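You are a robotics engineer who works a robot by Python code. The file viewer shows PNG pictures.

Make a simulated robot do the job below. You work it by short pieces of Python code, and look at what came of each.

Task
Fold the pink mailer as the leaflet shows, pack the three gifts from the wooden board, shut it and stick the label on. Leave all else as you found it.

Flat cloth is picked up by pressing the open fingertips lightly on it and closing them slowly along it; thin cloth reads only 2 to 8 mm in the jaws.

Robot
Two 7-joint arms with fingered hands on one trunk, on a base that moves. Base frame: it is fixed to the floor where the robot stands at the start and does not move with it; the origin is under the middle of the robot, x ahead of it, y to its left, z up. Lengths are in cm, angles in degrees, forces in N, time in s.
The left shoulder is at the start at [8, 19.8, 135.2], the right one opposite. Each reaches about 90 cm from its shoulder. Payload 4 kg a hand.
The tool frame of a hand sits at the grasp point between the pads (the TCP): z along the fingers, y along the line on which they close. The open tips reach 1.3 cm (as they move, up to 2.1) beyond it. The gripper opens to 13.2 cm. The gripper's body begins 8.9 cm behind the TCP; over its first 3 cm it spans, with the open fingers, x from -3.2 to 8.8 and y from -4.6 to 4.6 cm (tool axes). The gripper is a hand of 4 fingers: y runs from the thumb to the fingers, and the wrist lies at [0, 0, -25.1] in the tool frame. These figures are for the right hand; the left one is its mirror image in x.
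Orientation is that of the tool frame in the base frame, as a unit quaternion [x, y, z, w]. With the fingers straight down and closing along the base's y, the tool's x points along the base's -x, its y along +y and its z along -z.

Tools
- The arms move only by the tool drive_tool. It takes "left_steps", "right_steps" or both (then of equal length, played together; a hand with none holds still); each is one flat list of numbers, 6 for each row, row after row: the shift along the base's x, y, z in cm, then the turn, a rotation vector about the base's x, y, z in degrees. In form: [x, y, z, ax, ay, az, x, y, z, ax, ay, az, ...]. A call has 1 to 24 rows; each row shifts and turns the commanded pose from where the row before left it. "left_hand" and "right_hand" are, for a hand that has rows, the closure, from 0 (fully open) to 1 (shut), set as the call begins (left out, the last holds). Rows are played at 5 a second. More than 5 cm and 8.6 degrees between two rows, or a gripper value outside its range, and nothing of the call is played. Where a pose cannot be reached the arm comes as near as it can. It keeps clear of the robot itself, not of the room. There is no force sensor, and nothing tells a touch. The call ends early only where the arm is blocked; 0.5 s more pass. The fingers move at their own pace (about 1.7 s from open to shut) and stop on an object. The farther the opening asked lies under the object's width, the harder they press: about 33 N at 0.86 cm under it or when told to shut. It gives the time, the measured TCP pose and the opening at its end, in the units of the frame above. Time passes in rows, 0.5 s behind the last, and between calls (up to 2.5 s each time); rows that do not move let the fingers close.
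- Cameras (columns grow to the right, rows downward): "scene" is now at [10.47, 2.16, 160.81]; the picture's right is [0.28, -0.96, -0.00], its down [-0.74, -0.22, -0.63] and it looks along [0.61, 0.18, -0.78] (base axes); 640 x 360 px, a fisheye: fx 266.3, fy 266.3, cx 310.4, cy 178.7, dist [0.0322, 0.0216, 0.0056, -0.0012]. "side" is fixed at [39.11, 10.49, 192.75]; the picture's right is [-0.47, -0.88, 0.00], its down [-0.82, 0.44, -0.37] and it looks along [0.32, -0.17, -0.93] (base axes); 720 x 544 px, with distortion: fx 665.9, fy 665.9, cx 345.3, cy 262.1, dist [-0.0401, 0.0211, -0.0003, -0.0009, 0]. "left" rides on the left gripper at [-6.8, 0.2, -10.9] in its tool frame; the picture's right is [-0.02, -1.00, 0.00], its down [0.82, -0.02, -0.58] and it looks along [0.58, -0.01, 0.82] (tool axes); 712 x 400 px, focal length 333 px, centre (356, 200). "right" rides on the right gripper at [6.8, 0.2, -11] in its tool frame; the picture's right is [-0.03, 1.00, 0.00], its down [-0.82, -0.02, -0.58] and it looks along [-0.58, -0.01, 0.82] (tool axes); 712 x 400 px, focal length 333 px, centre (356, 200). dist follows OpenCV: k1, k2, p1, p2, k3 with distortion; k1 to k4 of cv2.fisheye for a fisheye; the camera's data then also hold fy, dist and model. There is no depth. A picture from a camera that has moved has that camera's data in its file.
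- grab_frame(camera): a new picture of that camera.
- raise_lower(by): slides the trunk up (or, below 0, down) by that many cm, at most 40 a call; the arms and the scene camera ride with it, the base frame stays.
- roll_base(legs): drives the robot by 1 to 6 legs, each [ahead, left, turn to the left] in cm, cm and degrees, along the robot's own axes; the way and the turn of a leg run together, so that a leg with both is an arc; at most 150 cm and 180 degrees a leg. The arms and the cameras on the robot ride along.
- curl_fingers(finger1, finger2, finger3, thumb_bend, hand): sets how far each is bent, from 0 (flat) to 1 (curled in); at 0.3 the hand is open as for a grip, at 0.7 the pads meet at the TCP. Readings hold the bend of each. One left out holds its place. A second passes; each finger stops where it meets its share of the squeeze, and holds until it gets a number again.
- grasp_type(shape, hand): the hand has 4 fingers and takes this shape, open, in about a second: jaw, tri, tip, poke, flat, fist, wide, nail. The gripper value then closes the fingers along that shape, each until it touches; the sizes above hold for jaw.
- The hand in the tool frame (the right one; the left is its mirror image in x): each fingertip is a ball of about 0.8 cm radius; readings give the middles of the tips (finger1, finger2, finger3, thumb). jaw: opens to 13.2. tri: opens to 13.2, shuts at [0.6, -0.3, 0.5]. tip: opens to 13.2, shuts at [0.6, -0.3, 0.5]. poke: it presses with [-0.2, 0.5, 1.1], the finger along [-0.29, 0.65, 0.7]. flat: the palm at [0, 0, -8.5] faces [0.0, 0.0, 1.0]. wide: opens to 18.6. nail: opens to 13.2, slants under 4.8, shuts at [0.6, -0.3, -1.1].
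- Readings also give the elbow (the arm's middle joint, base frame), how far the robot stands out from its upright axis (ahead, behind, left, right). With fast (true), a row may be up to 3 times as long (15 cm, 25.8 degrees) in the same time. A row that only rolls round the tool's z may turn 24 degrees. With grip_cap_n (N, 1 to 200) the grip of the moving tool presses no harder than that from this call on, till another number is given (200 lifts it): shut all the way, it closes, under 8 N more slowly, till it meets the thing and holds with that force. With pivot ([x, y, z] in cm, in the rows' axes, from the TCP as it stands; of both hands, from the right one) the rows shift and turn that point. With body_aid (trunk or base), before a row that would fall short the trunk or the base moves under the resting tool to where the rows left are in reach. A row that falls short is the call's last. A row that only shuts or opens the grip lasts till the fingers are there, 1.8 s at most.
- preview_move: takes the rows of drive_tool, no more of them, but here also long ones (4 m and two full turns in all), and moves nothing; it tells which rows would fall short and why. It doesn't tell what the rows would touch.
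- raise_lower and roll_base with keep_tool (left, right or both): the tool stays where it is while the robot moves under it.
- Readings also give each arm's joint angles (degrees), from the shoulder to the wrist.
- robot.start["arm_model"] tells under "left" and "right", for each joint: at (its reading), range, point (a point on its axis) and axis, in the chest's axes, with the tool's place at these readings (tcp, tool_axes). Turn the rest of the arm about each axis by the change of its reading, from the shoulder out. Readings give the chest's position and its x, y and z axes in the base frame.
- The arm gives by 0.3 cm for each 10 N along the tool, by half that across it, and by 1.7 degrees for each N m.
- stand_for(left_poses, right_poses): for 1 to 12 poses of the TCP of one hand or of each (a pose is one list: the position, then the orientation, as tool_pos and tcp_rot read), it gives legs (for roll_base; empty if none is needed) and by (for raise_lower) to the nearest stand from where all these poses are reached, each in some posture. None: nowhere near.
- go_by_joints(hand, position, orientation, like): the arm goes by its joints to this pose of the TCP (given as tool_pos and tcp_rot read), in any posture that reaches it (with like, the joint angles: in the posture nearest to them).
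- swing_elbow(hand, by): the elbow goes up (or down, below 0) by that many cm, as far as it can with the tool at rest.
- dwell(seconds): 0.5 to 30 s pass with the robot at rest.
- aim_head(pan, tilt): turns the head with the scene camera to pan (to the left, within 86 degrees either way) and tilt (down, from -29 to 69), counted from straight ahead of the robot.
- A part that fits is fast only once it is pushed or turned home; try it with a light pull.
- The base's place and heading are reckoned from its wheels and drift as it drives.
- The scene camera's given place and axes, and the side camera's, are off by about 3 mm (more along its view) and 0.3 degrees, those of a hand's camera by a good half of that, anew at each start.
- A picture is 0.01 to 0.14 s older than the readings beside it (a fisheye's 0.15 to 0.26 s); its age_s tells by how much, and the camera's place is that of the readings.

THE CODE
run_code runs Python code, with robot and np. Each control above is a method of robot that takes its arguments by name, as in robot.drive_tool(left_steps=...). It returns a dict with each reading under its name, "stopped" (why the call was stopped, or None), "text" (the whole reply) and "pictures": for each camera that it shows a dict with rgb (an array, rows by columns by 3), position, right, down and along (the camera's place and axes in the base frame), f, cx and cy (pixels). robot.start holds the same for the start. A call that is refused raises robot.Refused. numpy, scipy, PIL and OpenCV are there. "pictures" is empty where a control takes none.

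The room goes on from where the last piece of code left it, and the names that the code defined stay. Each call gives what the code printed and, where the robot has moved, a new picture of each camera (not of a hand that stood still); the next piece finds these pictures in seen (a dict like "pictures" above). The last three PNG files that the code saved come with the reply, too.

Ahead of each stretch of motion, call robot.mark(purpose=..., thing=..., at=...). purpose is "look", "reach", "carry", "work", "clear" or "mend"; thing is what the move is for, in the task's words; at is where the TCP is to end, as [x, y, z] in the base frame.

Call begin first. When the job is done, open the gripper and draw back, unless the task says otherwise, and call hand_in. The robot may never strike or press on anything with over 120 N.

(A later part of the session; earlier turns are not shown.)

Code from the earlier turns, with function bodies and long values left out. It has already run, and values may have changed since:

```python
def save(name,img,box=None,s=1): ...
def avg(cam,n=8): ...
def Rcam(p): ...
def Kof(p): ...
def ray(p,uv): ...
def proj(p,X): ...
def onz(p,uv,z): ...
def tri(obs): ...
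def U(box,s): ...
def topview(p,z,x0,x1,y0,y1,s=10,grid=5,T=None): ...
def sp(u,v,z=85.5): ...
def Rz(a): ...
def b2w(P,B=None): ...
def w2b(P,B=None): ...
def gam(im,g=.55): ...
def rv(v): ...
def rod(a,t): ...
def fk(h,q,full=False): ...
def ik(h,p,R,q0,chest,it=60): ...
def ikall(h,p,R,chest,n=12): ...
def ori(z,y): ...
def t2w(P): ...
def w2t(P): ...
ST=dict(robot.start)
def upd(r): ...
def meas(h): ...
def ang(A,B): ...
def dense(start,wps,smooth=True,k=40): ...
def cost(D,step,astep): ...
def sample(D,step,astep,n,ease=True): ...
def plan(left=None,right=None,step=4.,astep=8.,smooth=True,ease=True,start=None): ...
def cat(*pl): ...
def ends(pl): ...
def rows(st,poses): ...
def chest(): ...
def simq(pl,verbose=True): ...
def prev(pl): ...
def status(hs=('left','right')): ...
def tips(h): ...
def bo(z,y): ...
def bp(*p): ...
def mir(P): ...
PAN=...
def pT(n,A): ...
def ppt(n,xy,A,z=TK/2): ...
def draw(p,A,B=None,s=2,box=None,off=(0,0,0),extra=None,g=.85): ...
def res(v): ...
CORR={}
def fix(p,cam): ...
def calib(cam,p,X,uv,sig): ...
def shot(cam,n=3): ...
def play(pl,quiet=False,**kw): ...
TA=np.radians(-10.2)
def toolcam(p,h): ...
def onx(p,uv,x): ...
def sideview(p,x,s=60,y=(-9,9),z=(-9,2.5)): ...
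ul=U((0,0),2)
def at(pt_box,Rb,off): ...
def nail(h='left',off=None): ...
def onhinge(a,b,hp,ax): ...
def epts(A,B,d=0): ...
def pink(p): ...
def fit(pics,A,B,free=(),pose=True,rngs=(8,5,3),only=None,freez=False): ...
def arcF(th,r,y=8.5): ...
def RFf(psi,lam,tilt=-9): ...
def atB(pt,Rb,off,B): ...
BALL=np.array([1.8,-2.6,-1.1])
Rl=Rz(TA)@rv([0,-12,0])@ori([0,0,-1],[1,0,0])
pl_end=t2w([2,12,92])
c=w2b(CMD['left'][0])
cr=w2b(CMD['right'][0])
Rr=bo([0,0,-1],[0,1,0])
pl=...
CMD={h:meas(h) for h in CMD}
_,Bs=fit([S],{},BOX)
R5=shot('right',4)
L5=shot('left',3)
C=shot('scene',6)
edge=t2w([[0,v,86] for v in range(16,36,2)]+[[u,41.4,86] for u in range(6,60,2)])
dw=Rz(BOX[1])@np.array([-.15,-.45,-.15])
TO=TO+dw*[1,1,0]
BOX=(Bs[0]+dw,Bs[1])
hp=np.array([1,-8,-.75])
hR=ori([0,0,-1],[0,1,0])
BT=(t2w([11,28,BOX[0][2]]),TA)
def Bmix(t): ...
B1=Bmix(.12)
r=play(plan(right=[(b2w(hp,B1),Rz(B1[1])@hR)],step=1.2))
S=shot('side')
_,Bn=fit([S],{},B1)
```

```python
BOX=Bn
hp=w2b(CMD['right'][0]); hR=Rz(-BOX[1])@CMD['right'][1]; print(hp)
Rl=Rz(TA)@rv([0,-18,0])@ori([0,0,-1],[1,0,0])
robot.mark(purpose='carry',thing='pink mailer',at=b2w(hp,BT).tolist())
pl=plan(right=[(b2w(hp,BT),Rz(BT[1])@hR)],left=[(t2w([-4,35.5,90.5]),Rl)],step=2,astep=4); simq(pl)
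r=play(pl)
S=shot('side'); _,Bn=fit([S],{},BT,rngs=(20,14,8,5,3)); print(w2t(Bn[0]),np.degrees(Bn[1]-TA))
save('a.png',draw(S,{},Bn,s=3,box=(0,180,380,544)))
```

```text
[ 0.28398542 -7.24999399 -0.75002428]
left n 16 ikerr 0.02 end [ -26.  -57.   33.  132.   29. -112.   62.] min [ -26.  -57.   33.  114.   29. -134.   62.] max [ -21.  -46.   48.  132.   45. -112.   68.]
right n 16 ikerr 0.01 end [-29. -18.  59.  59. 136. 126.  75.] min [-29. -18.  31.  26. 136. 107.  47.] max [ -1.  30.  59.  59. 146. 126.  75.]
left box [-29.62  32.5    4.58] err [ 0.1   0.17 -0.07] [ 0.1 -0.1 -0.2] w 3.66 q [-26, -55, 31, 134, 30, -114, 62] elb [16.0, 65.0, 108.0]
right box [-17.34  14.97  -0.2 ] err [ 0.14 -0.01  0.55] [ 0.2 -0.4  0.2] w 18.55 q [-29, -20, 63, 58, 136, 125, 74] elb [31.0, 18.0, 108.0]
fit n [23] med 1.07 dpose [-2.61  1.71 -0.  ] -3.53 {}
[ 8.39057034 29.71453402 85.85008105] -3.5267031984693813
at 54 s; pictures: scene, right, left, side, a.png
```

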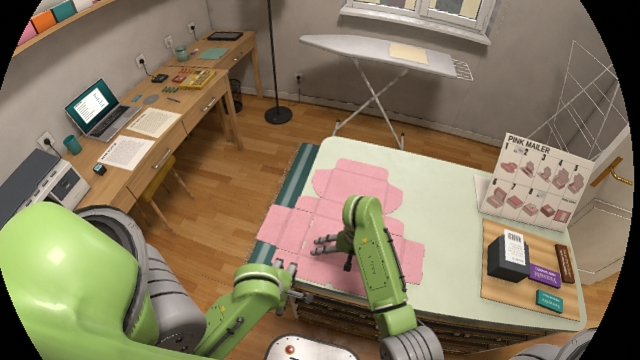

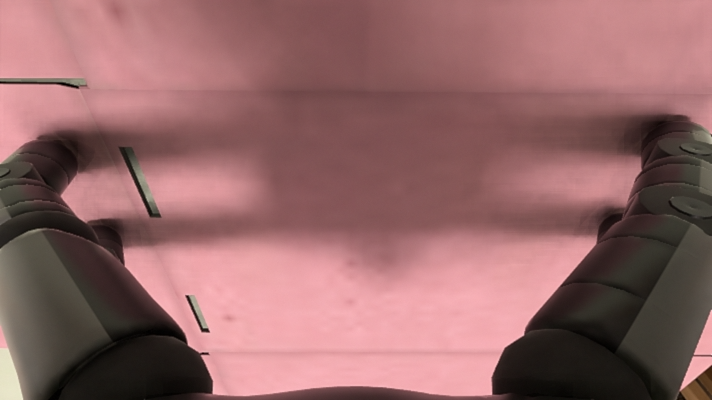

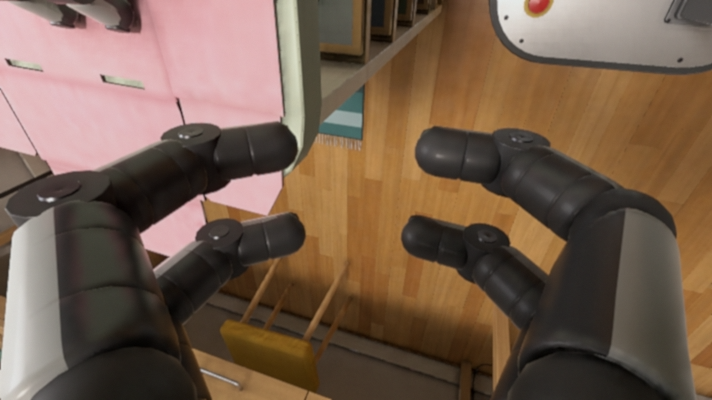

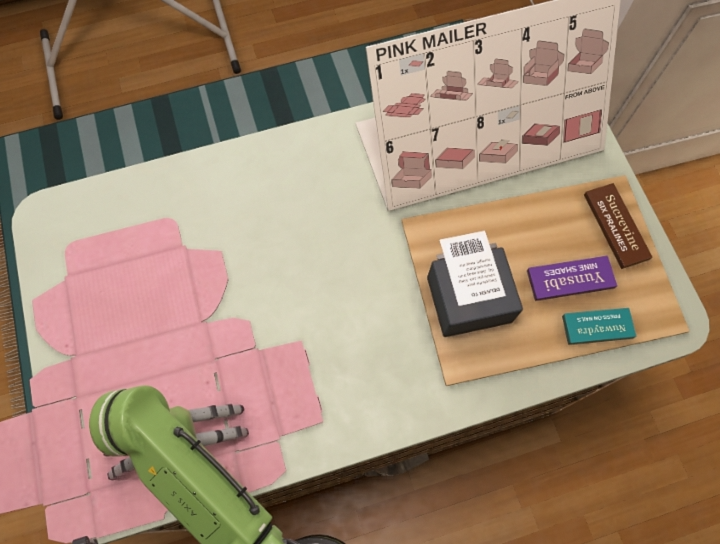

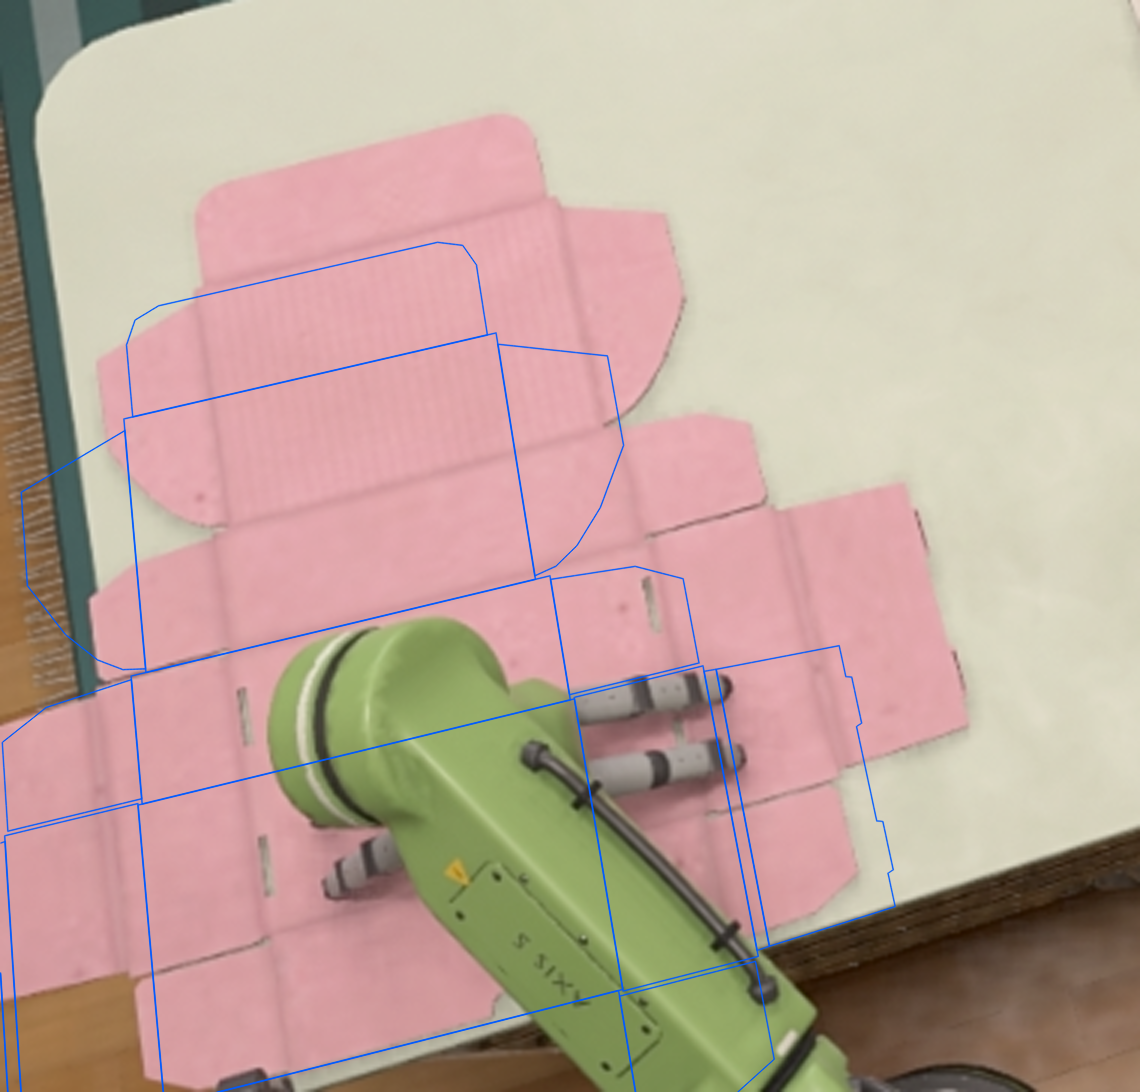

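```python
def init2(p,obs,z=None):
    z=BOX[0][2] if z is None else z
    W=np.array([onz(p,uv,z+pt[2])[0] for pt,uv in obs])[:,:2]; M=np.array([pt[:2] for pt,_ in obs],float)
    a=M-M.mean(0); b=W-W.mean(0); th=np.arctan2((a[:,0]*b[:,1]-a[:,1]*b[:,0]).sum(),(a*b).sum())
    t=W.mean(0)-Rz(th)[:2,:2]@M.mean(0); return (np.array([t[0],t[1],z]),th)
uu=U((0,180),3)
Bn=init2(S,[((6.9,-25.9,.2),uu(905,483)),((-6.9,-25.9,.2),uu(968,725)),((26.1,16.55,.2),uu(97,360))])
_,BOX=fit([S],{},Bn); print(w2t(BOX[0]),np.degrees(BOX[1]-TA)); status()
L=shot('left'); R5=shot('right')
edge=t2w([[0,v,85.85] for v in range(16,36,2)]+[[u,41.4,85.85] for u in range(6,60,2)])
save('a.png',draw(L,{},extra=edge)); save('b.png',draw(R5,{}))
```

```text
fit n [176] med 0.21 dpose [-0.03  0.    0.  ] 0.17 {}
[15.19015064 23.71194674 85.85011608] -1.7066779000686059
left box [-19.47  11.4    4.58] err [ 0.06  0.19 -0.07] [ 0.1 -0.  -0.2] w 3.66 q [-26, -55, 31, 134, 30, -114, 62] elb [16.0, 65.0, 108.0]
right box [-3.68 -3.06 -0.2 ] err [0.14 0.02 0.55] [ 0.3 -0.3  0.2] w 18.55 q [-29, -20, 63, 58, 136, 125, 74] elb [31.0, 18.0, 108.0]
at 54 s; pictures: a.png, b.png
```

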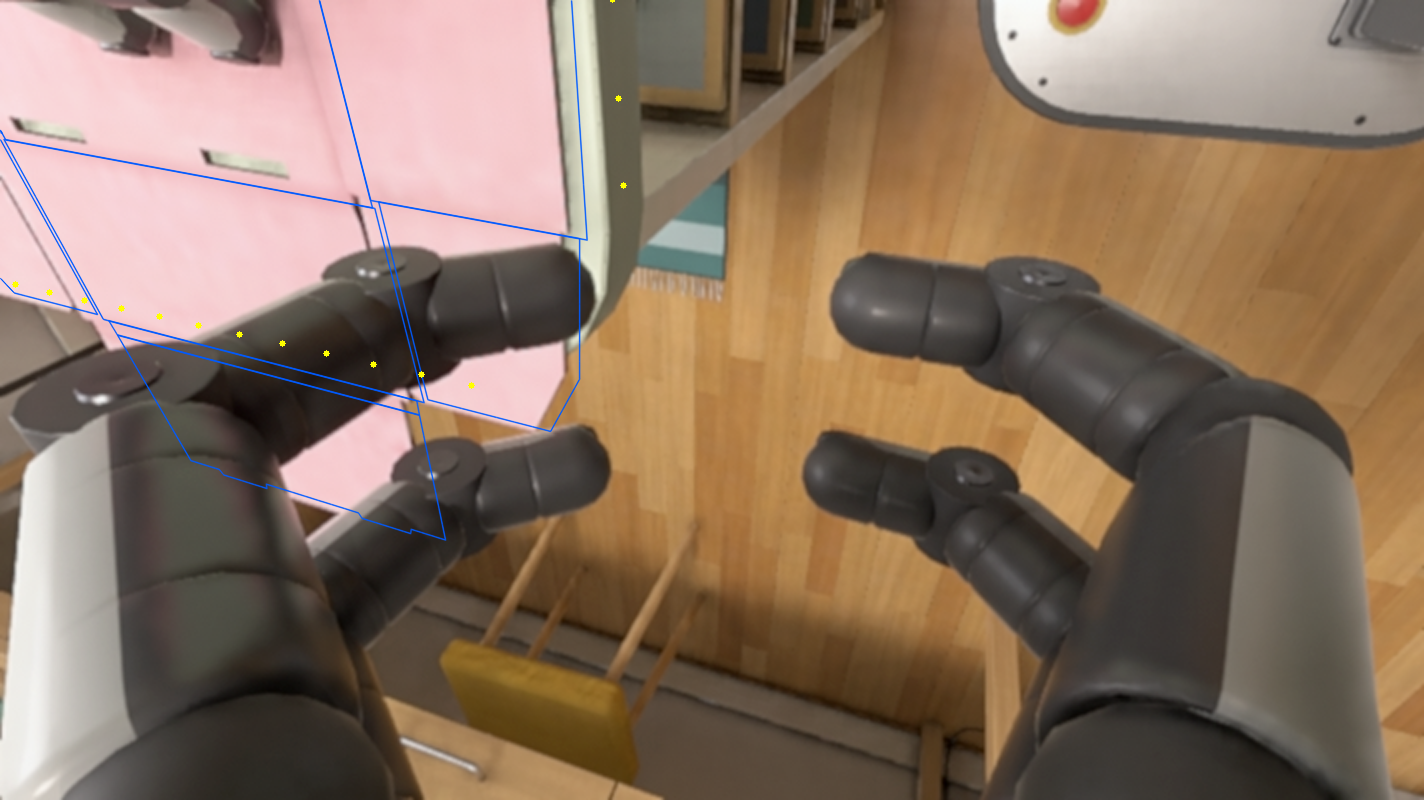

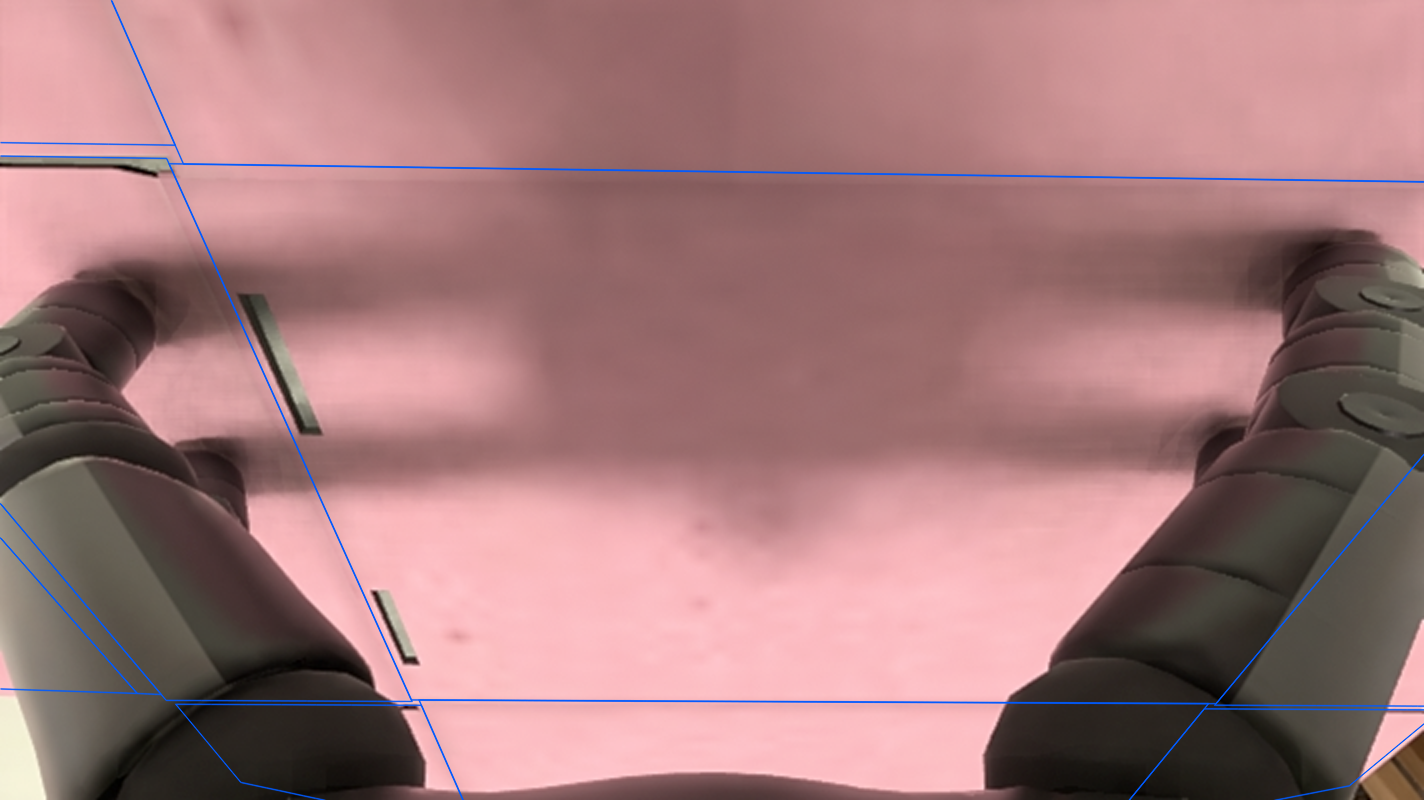

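```python
_,Bh=fit([R5,L],{},BOX)
dw=Rz(BOX[1])@np.array([.38,-.05,0]); CORR['side'][:3]+=dw; TO=TO+dw; BOX=(BOX[0]+dw,BOX[1])
BT=(t2w([10.8,28.2,BOX[0][2]]),TA)
hR=ori([0,0,-1],[0,1,0]); c=w2b(CMD['right'][0])
e=(b2w([1,-7.2,-.7],BT),Rz(BT[1])@hR)
robot.mark(purpose='carry',thing='pink mailer',at=e[0].tolist())
a=plan(right=[(bp(c[0]+.3,c[1]-.3,.8),None),(bp(2.1,-8.3,.8),Rz(BOX[1])@hR),(bp(2.4,-8.6,-.7),None)],step=1.8)
b=plan(right=[e],step=1.3,start=ends(a))
r=play(cat(a,b))
S=shot('side'); _,BOX=fit([S],{},BT,rngs=(12,8,5,3)); print(w2t(BOX[0]),np.degrees(BOX[1]-TA)); status()
L=shot('left')
edge=t2w([[0,v,85.85] for v in range(16,36,2)]+[[u,41.4,85.85] for u in range(6,60,2)])
save('a.png',draw(L,{},extra=edge)); save('b.png',draw(S,{},s=3,box=(0,180,380,544)))
```

```text
fit n [6, 15] med 0.2 dpose [0.37 0.21 0.  ] -0.89 {}
right box [-3.1  -2.8  -0.08] err [0.21 0.01 0.62] [ 0.4 -0.4 -0.4] w 18.56 q [-28, -17, 61, 57, 136, 126, 75] elb [32.0, 18.0, 108.0]
fit n [135] med 0.28 dpose [ 0.5  -0.28  0.  ] -2.59 {}
[11.30163211 27.92333491 85.85012443] -2.5911214943946543
left box [-15.92   7.11   4.55] err [ 0.09  0.19 -0.1 ] [ 0.1 -0.  -0.2] w 3.66 q [-26, -55, 31, 134, 30, -114, 62] elb [16.0, 65.0, 108.0]
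right box [ 1.02 -6.88 -0.08] err [0.21 0.01 0.62] [ 0.4 -0.4 -0.4] w 18.56 q [-28, -17, 61, 57, 136, 126, 75] elb [32.0, 18.0, 108.0]
at 58 s; pictures: scene, right, side, a.png, b.png
```

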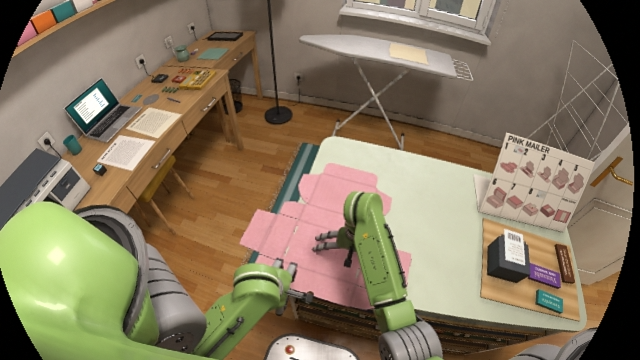

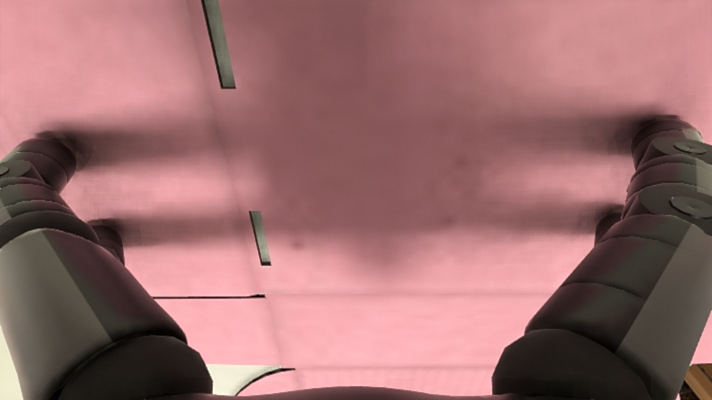

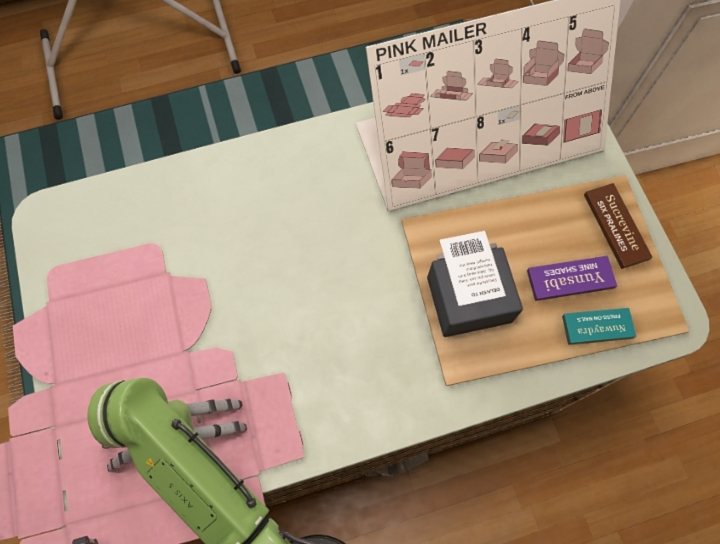

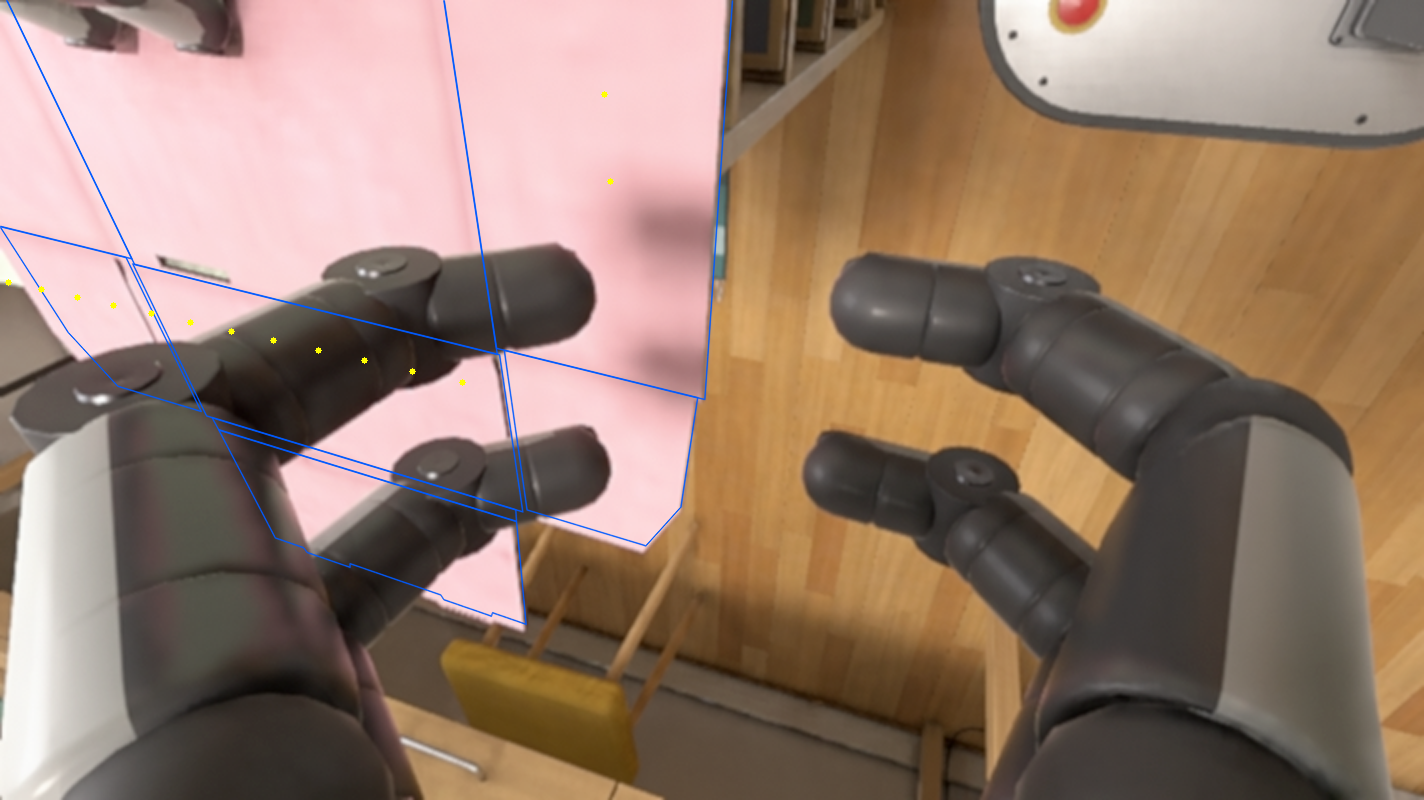

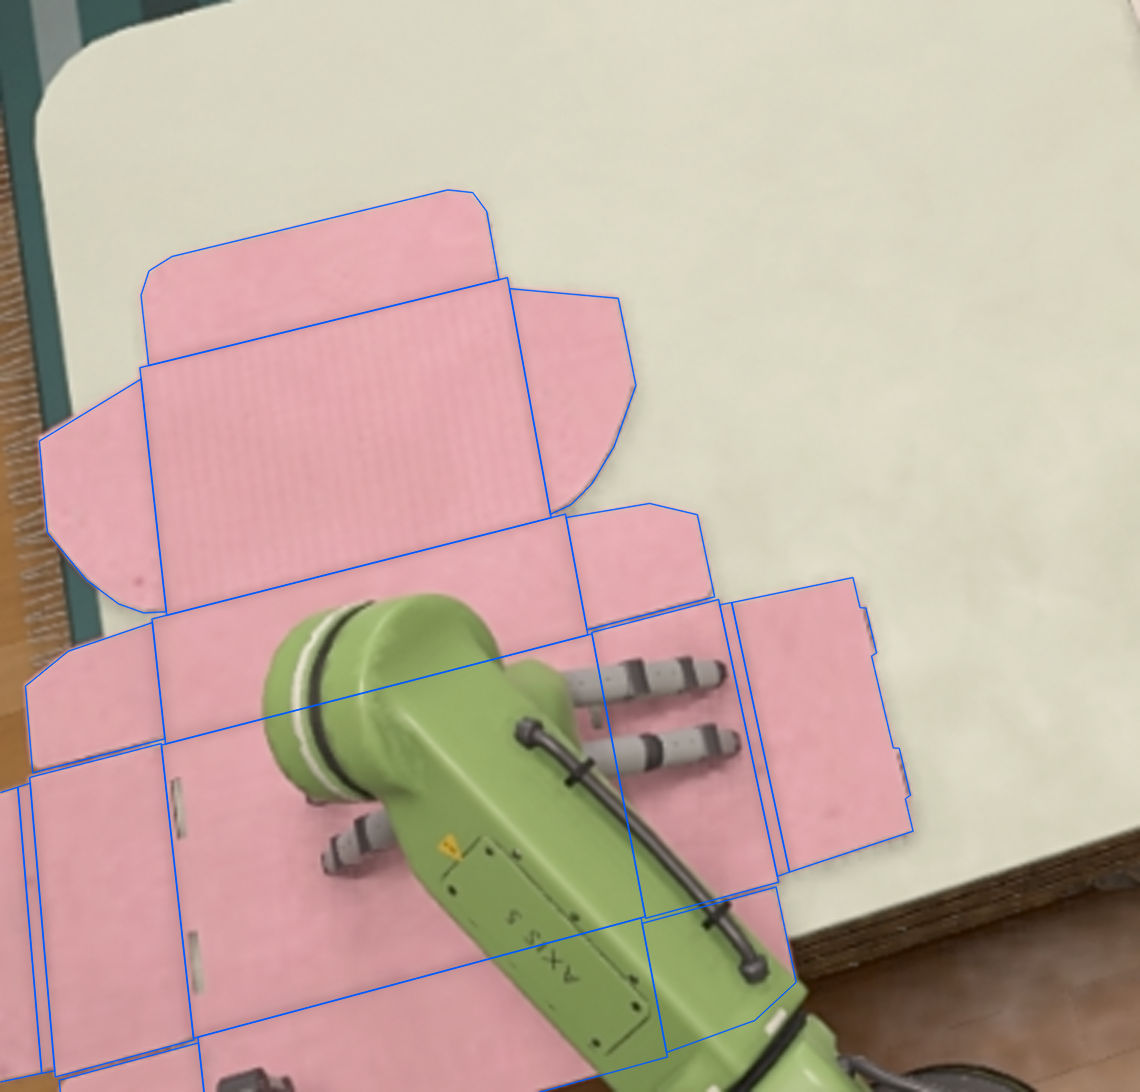

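```python
def foldF(th,r,y=9,off=.9):
    t=np.radians(th); return [-7.52-r*np.cos(t)-off*np.sin(t),y,.1+r*np.sin(t)-off*np.cos(t)]
def RFt(tilt,lam): return rv([-lam,0,0])@rv([0,tilt,0])@ori([0,0,-1],[1,0,0])
wp=[at([-17.5,9,1.5],RFt(-26,0),BALL),at([-16.3,9,-.9],RFt(-29,0),BALL),at([-13.5,9,-.9],RFt(-29,0),BALL)]
arc=[at(foldF(t,np.interp(t,[0,60,115],[5.95,5.7,5.2])),RFt(np.interp(t,[0,115],[-29,-12]),np.interp(t,[0,35,100],[0,0,12])),BALL) for t in range(10,116,15)]
back=[at(foldF(t,5.3),RFt(-14,12),BALL) for t in (100,85,70,55)]
a=plan(left=wp,step=1.6,astep=4); b=plan(left=arc,step=1.1,start=ends(a)); simq(cat(a,b)); prev(cat(a,b))
robot.mark(purpose='reach',thing='pink mailer front wall',at=wp[-1][0].tolist())
r=play(a)
if not r['stopped']:
    robot.mark(purpose='work',thing='pink mailer front wall',at=arc[-1][0].tolist())
    r=play(b); La=shot('left',2); Ca=shot('scene',2); Sa=shot('side',2)
    r=play(plan(left=back,step=1.5))
L=shot('left'); S=shot('side'); C=shot('scene')
save('a.png',draw(La,{'front':115})); save('b.png',draw(L,{'front':80}))
```

```text
left n 19 ikerr 0.02 end [  -2.  -32.   43.  106.   61. -133.   54.] min [ -28.  -55.   17.  106.   12. -133.   45.] max [ -2. -32.  43. 134.  61. -82.  60.]
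every row is in reach
left fingertips at the last pose, as now bent (base frame): [[62.4, 41.0, 92.9], [63.1, 44.5, 92.1], [58.1, 45.4, 91.0], [57.3, 42.0, 91.8]]
left box [-10.77   7.3   -0.72] err [-0.08  0.1  -0.12] [-0.1  0.2 -0.1] w 3.66 q [-22, -48, 19, 127, 14, -84, 45] elb [15.0, 64.0, 107.0]
left box [-3.22  7.38  5.25] err [0.14 0.25 0.21] [-0.2 -0.1 -0.4] w 3.6 q [-1, -33, 45, 105, 62, -133, 53] elb [28.0, 55.0, 104.0]
left box [-8.47  7.49  3.88] err [0.04 0.35 0.01] [-0.   0.1 -0. ] w 3.64 q [0, -42, 39, 117, 55, -124, 46] elb [22.0, 56.0, 104.0]
at 64 s; pictures: scene, left, side, a.png, b.png
```

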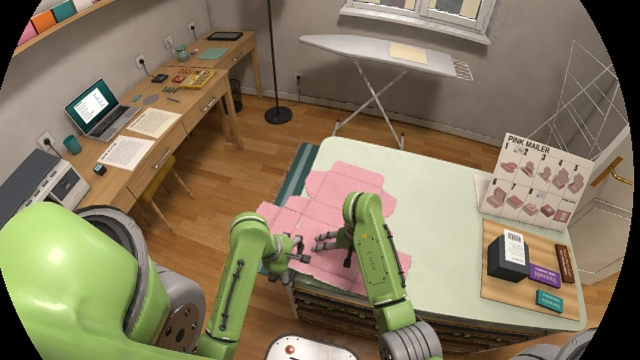

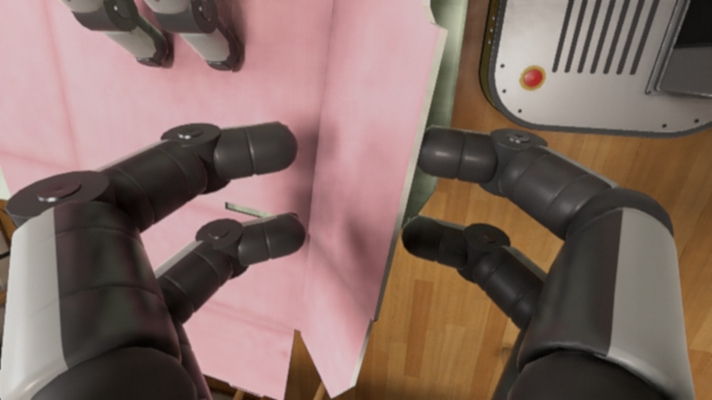

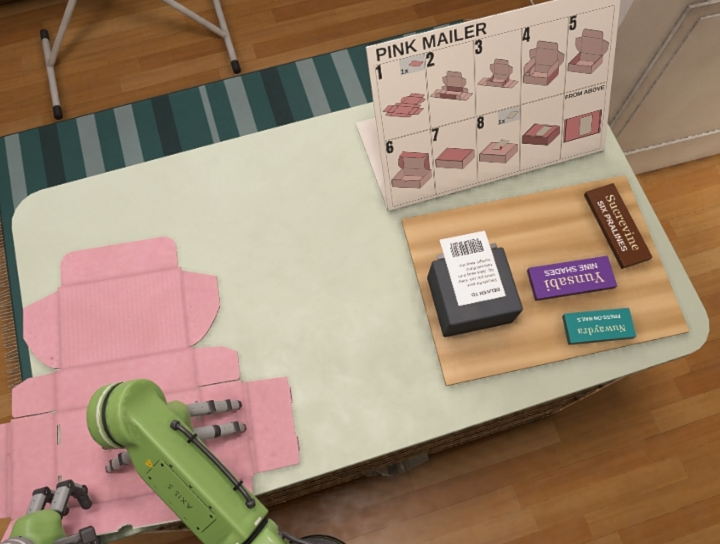

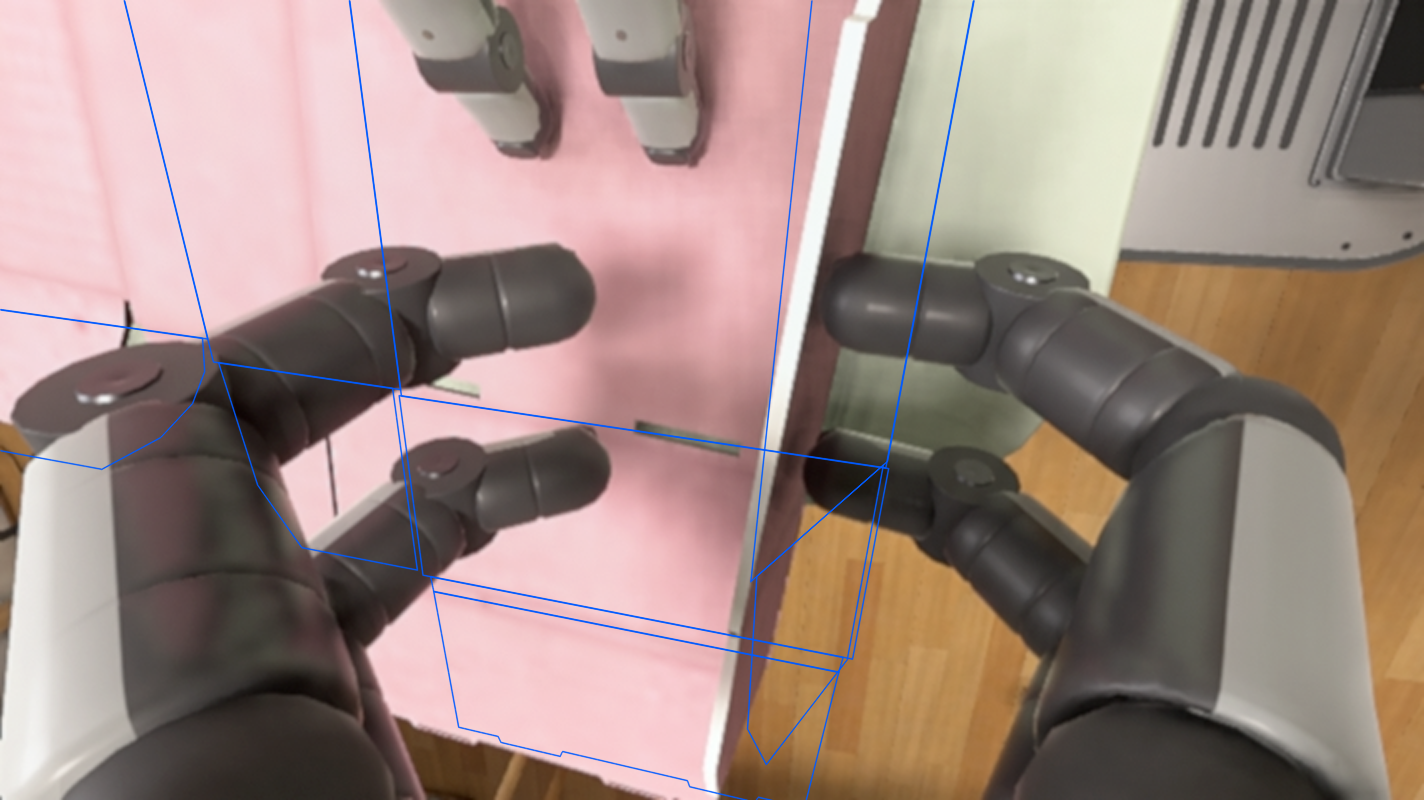

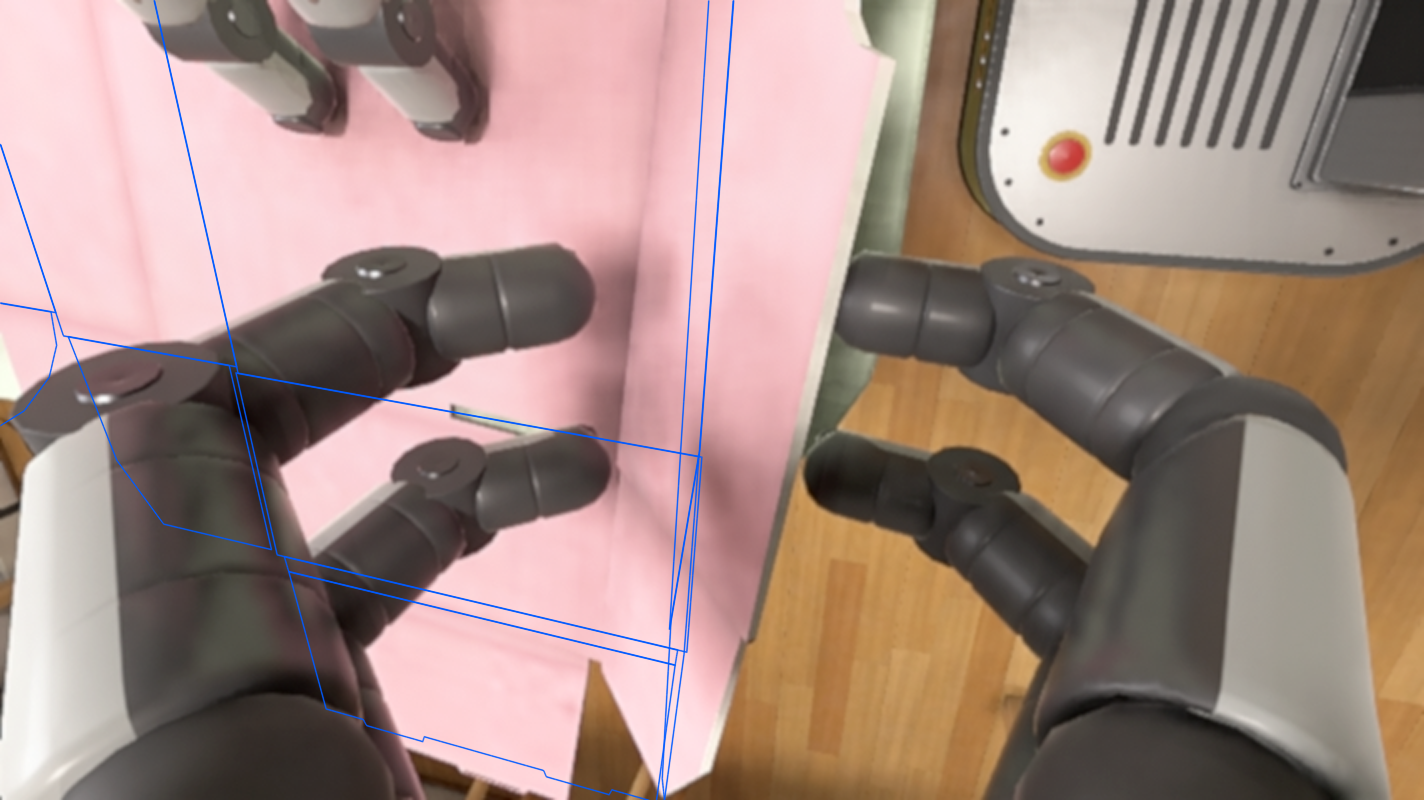

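```python
B_old=BOX
flat=[n for n in PAN if n not in('front','earFL','earFR')]
_,Ba=fit([Sa],{'front':100},BOX,rngs=(16,12,8,5,3),only=flat)
_,BOX=fit([S],{'front':50},BOX,rngs=(16,12,8,5,3),only=flat); print(w2t(BOX[0]),np.degrees(BOX[1]-TA)); status()
def wall_angle(p,uv,name,xy,A,B,key=None):
    key=key or name; ts=np.arange(-40,181,.5); e=[np.linalg.norm(proj(p,b2w(ppt(name,xy,{**A,key:t}),B))[0]-uv) for t in ts]; i=np.argmin(e); return ts[i],round(e[i],1)
print(wall_angle(La,ul(735,633),'front',(-14.42,11.4),{},Ba),wall_angle(La,ul(857,18),'front',(-14.42,1.1),{},Ba))
print(wall_angle(L,ul(750,640),'front',(-14.42,11.4),{},BOX),wall_angle(L,ul(886,60),'front',(-14.42,1.1),{},BOX))
print(w2b(tips('left')).round(2))
save('a.png',draw(La,{'front':98},Ba)); save('b.png',draw(L,{'front':43})); save('c.png',draw(C,{'front':43},s=6,box=(220,150,430,330)))
```

```text
fit n [134] med 0.26 dpose [1.45 0.24 0.  ] -4.81 {}
fit n [132] med 0.28 dpose [1.45 0.24 0.  ] -4.81 {}
[12.76125305 28.09750015 85.85013324] -7.396391541091824
left box [-10.49   6.4    3.88] err [0.01 0.35 0.01] [-0.   0.1 -0. ] w 3.64 q [0, -42, 39, 117, 55, -124, 46] elb [22.0, 56.0, 104.0]
right box [ 0.03 -7.26 -0.16] err [ 0.07 -0.1   0.54] [ 0.2 -0.3 -0.2] w 18.5 q [-29, -17, 61, 57, 136, 126, 75] elb [32.0, 18.0, 108.0]
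(np.float64(95.0), np.float64(1.0)) (np.float64(95.5), np.float64(15.3))
(np.float64(46.0), np.float64(6.9)) (np.float64(44.5), np.float64(11.0))
[[ -8.08   5.22   5.89]
 [ -8.36   8.64   5.15]
 [-13.4    7.97   3.97]
 [-13.15   4.49   4.67]]
at 64 s; pictures: a.png, b.png, c.png
```

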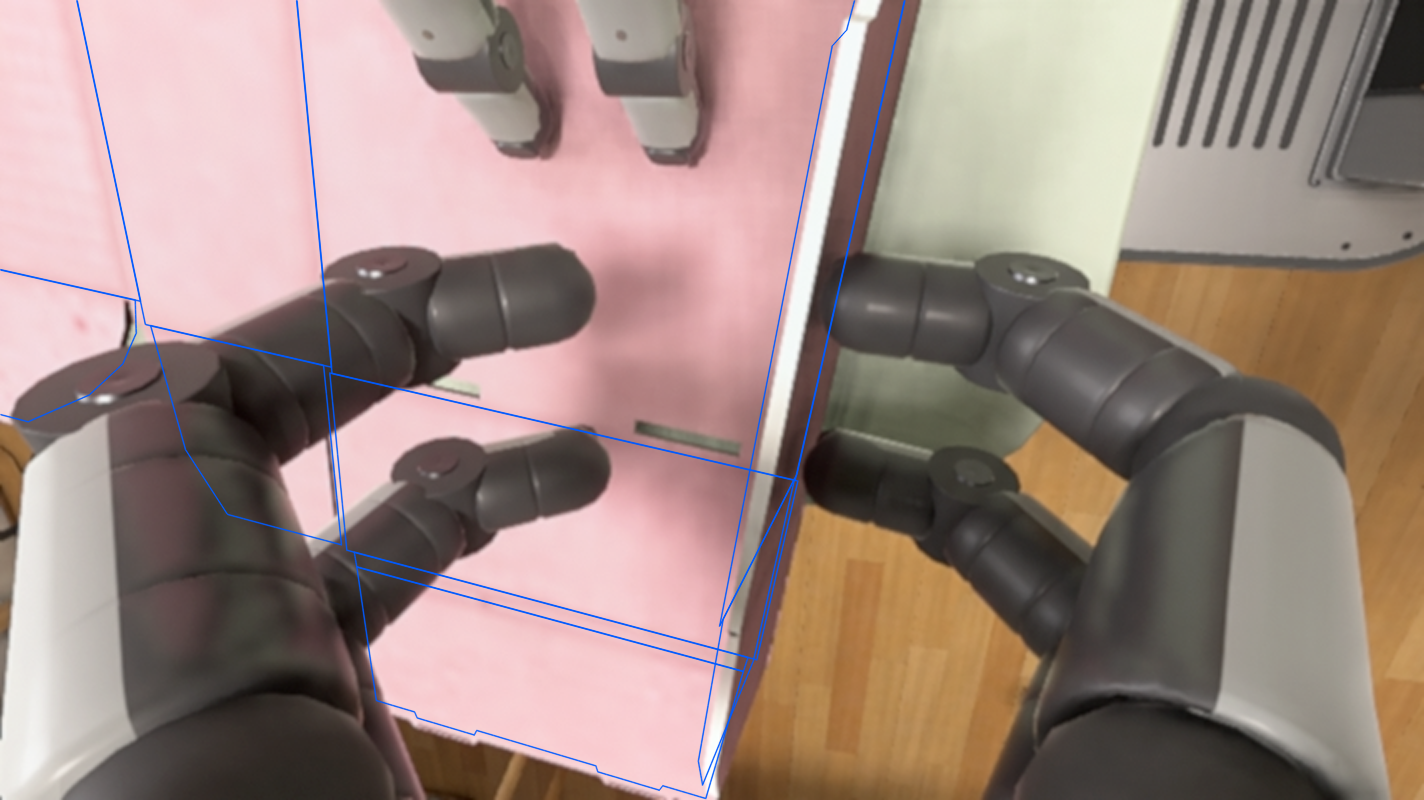

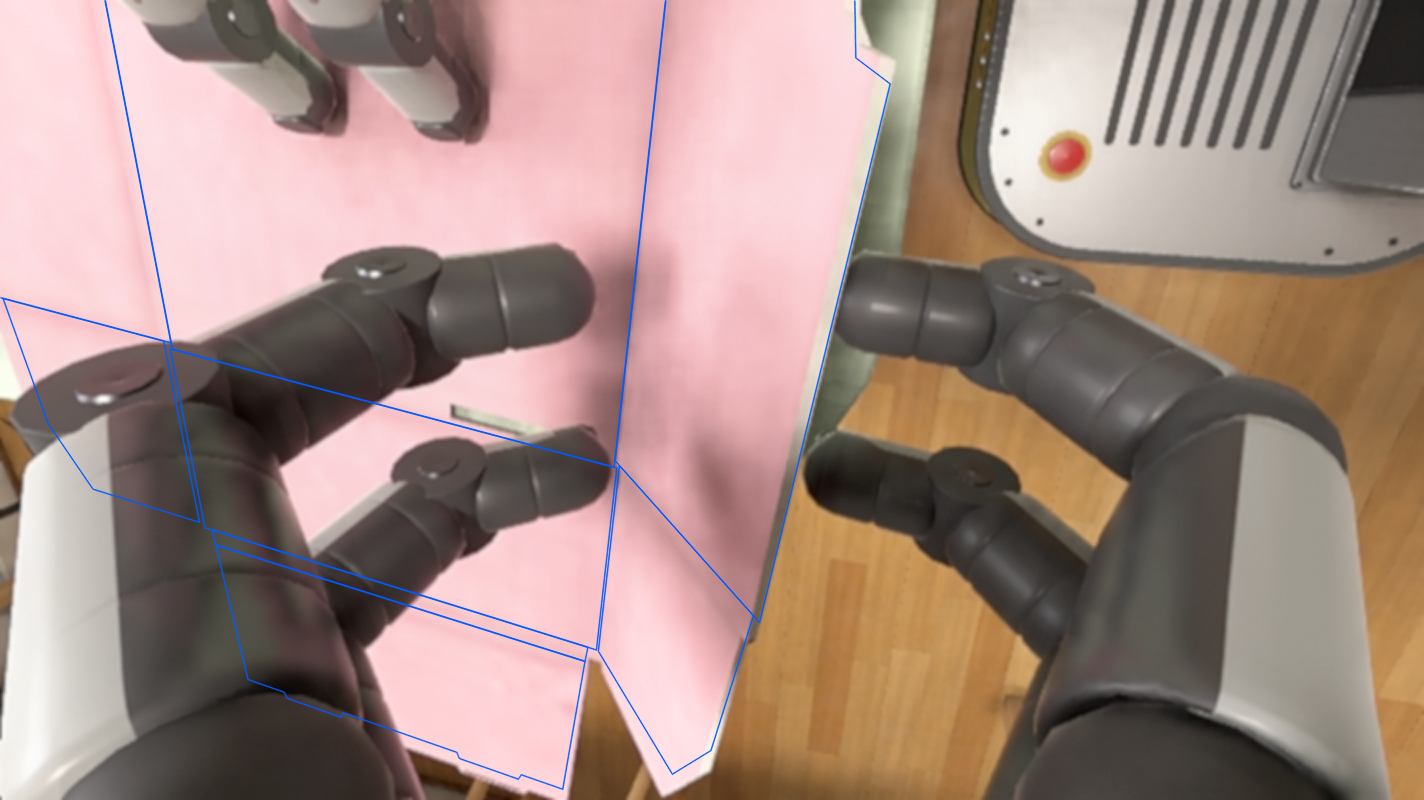

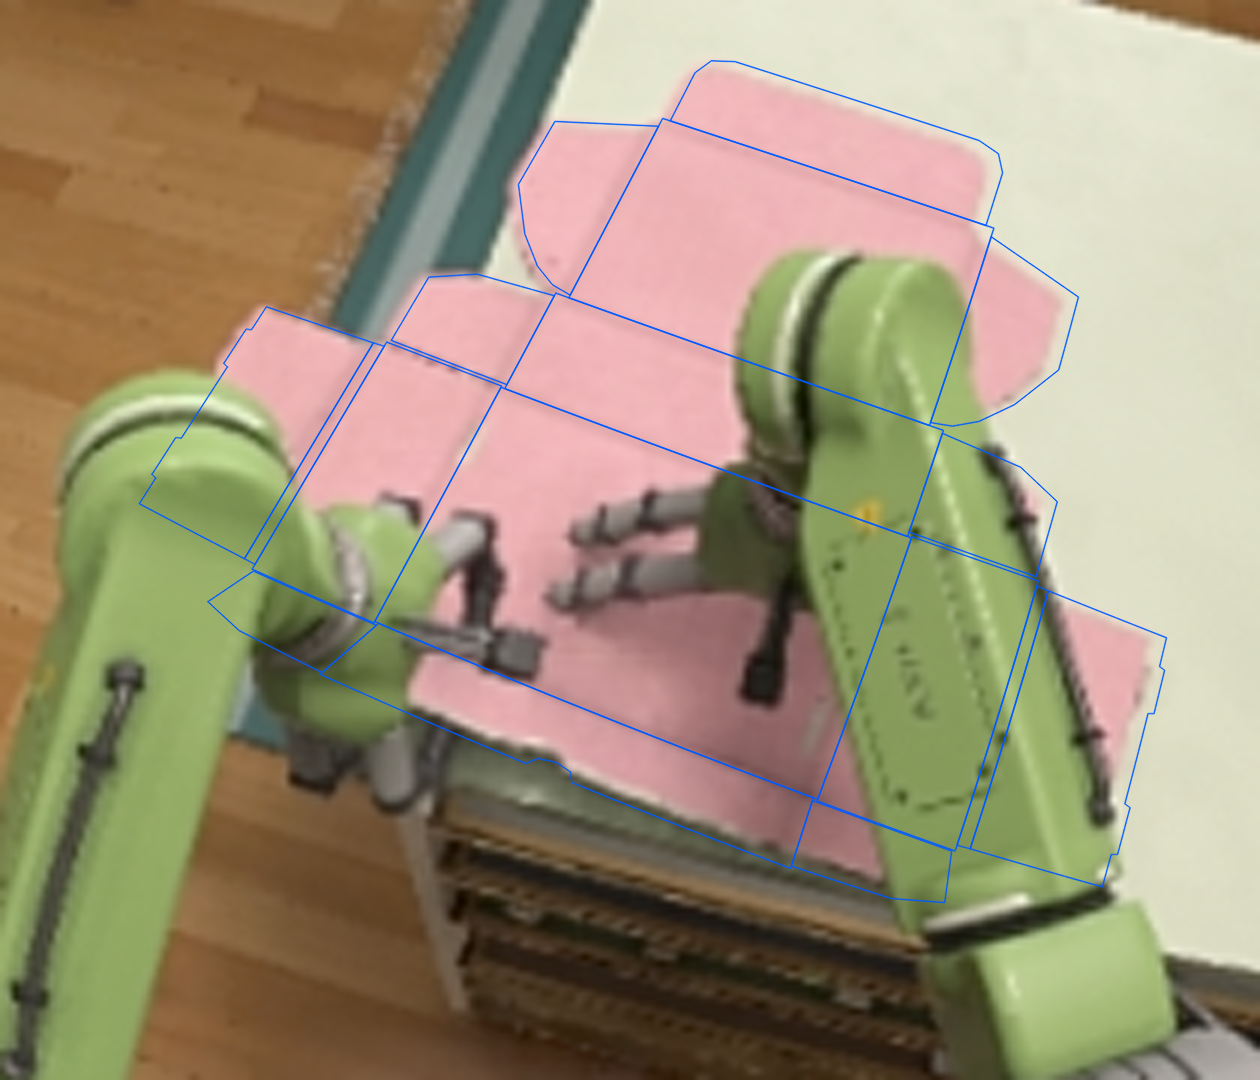

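```python
wp=[at(foldF(t,5.8,8.5),RFt(-20,l),BALL) for t,l in((33,8),(17,3))]
robot.mark(purpose='work',thing='pink mailer front wall',at=wp[-1][0].tolist())
r=play(plan(left=wp,step=1.2))
L=shot('left'); print(w2b(tips('left')).round(2))
save('a.png',draw(L,{'front':30}))
```

```text
left box [-10.44   6.78   0.79] err [ 0.07  0.09 -0.1 ] [ 0.2 -0.2 -0.1] w 3.64 q [-9, -42, 29, 121, 36, -106, 36] elb [19.0, 58.0, 104.0]
[[ -8.34   5.12   2.8 ]
 [ -8.31   8.62   2.61]
 [-13.23   8.54   0.87]
 [-13.38   5.02   0.94]]
at 65 s; pictures: scene, left, side, a.png
```

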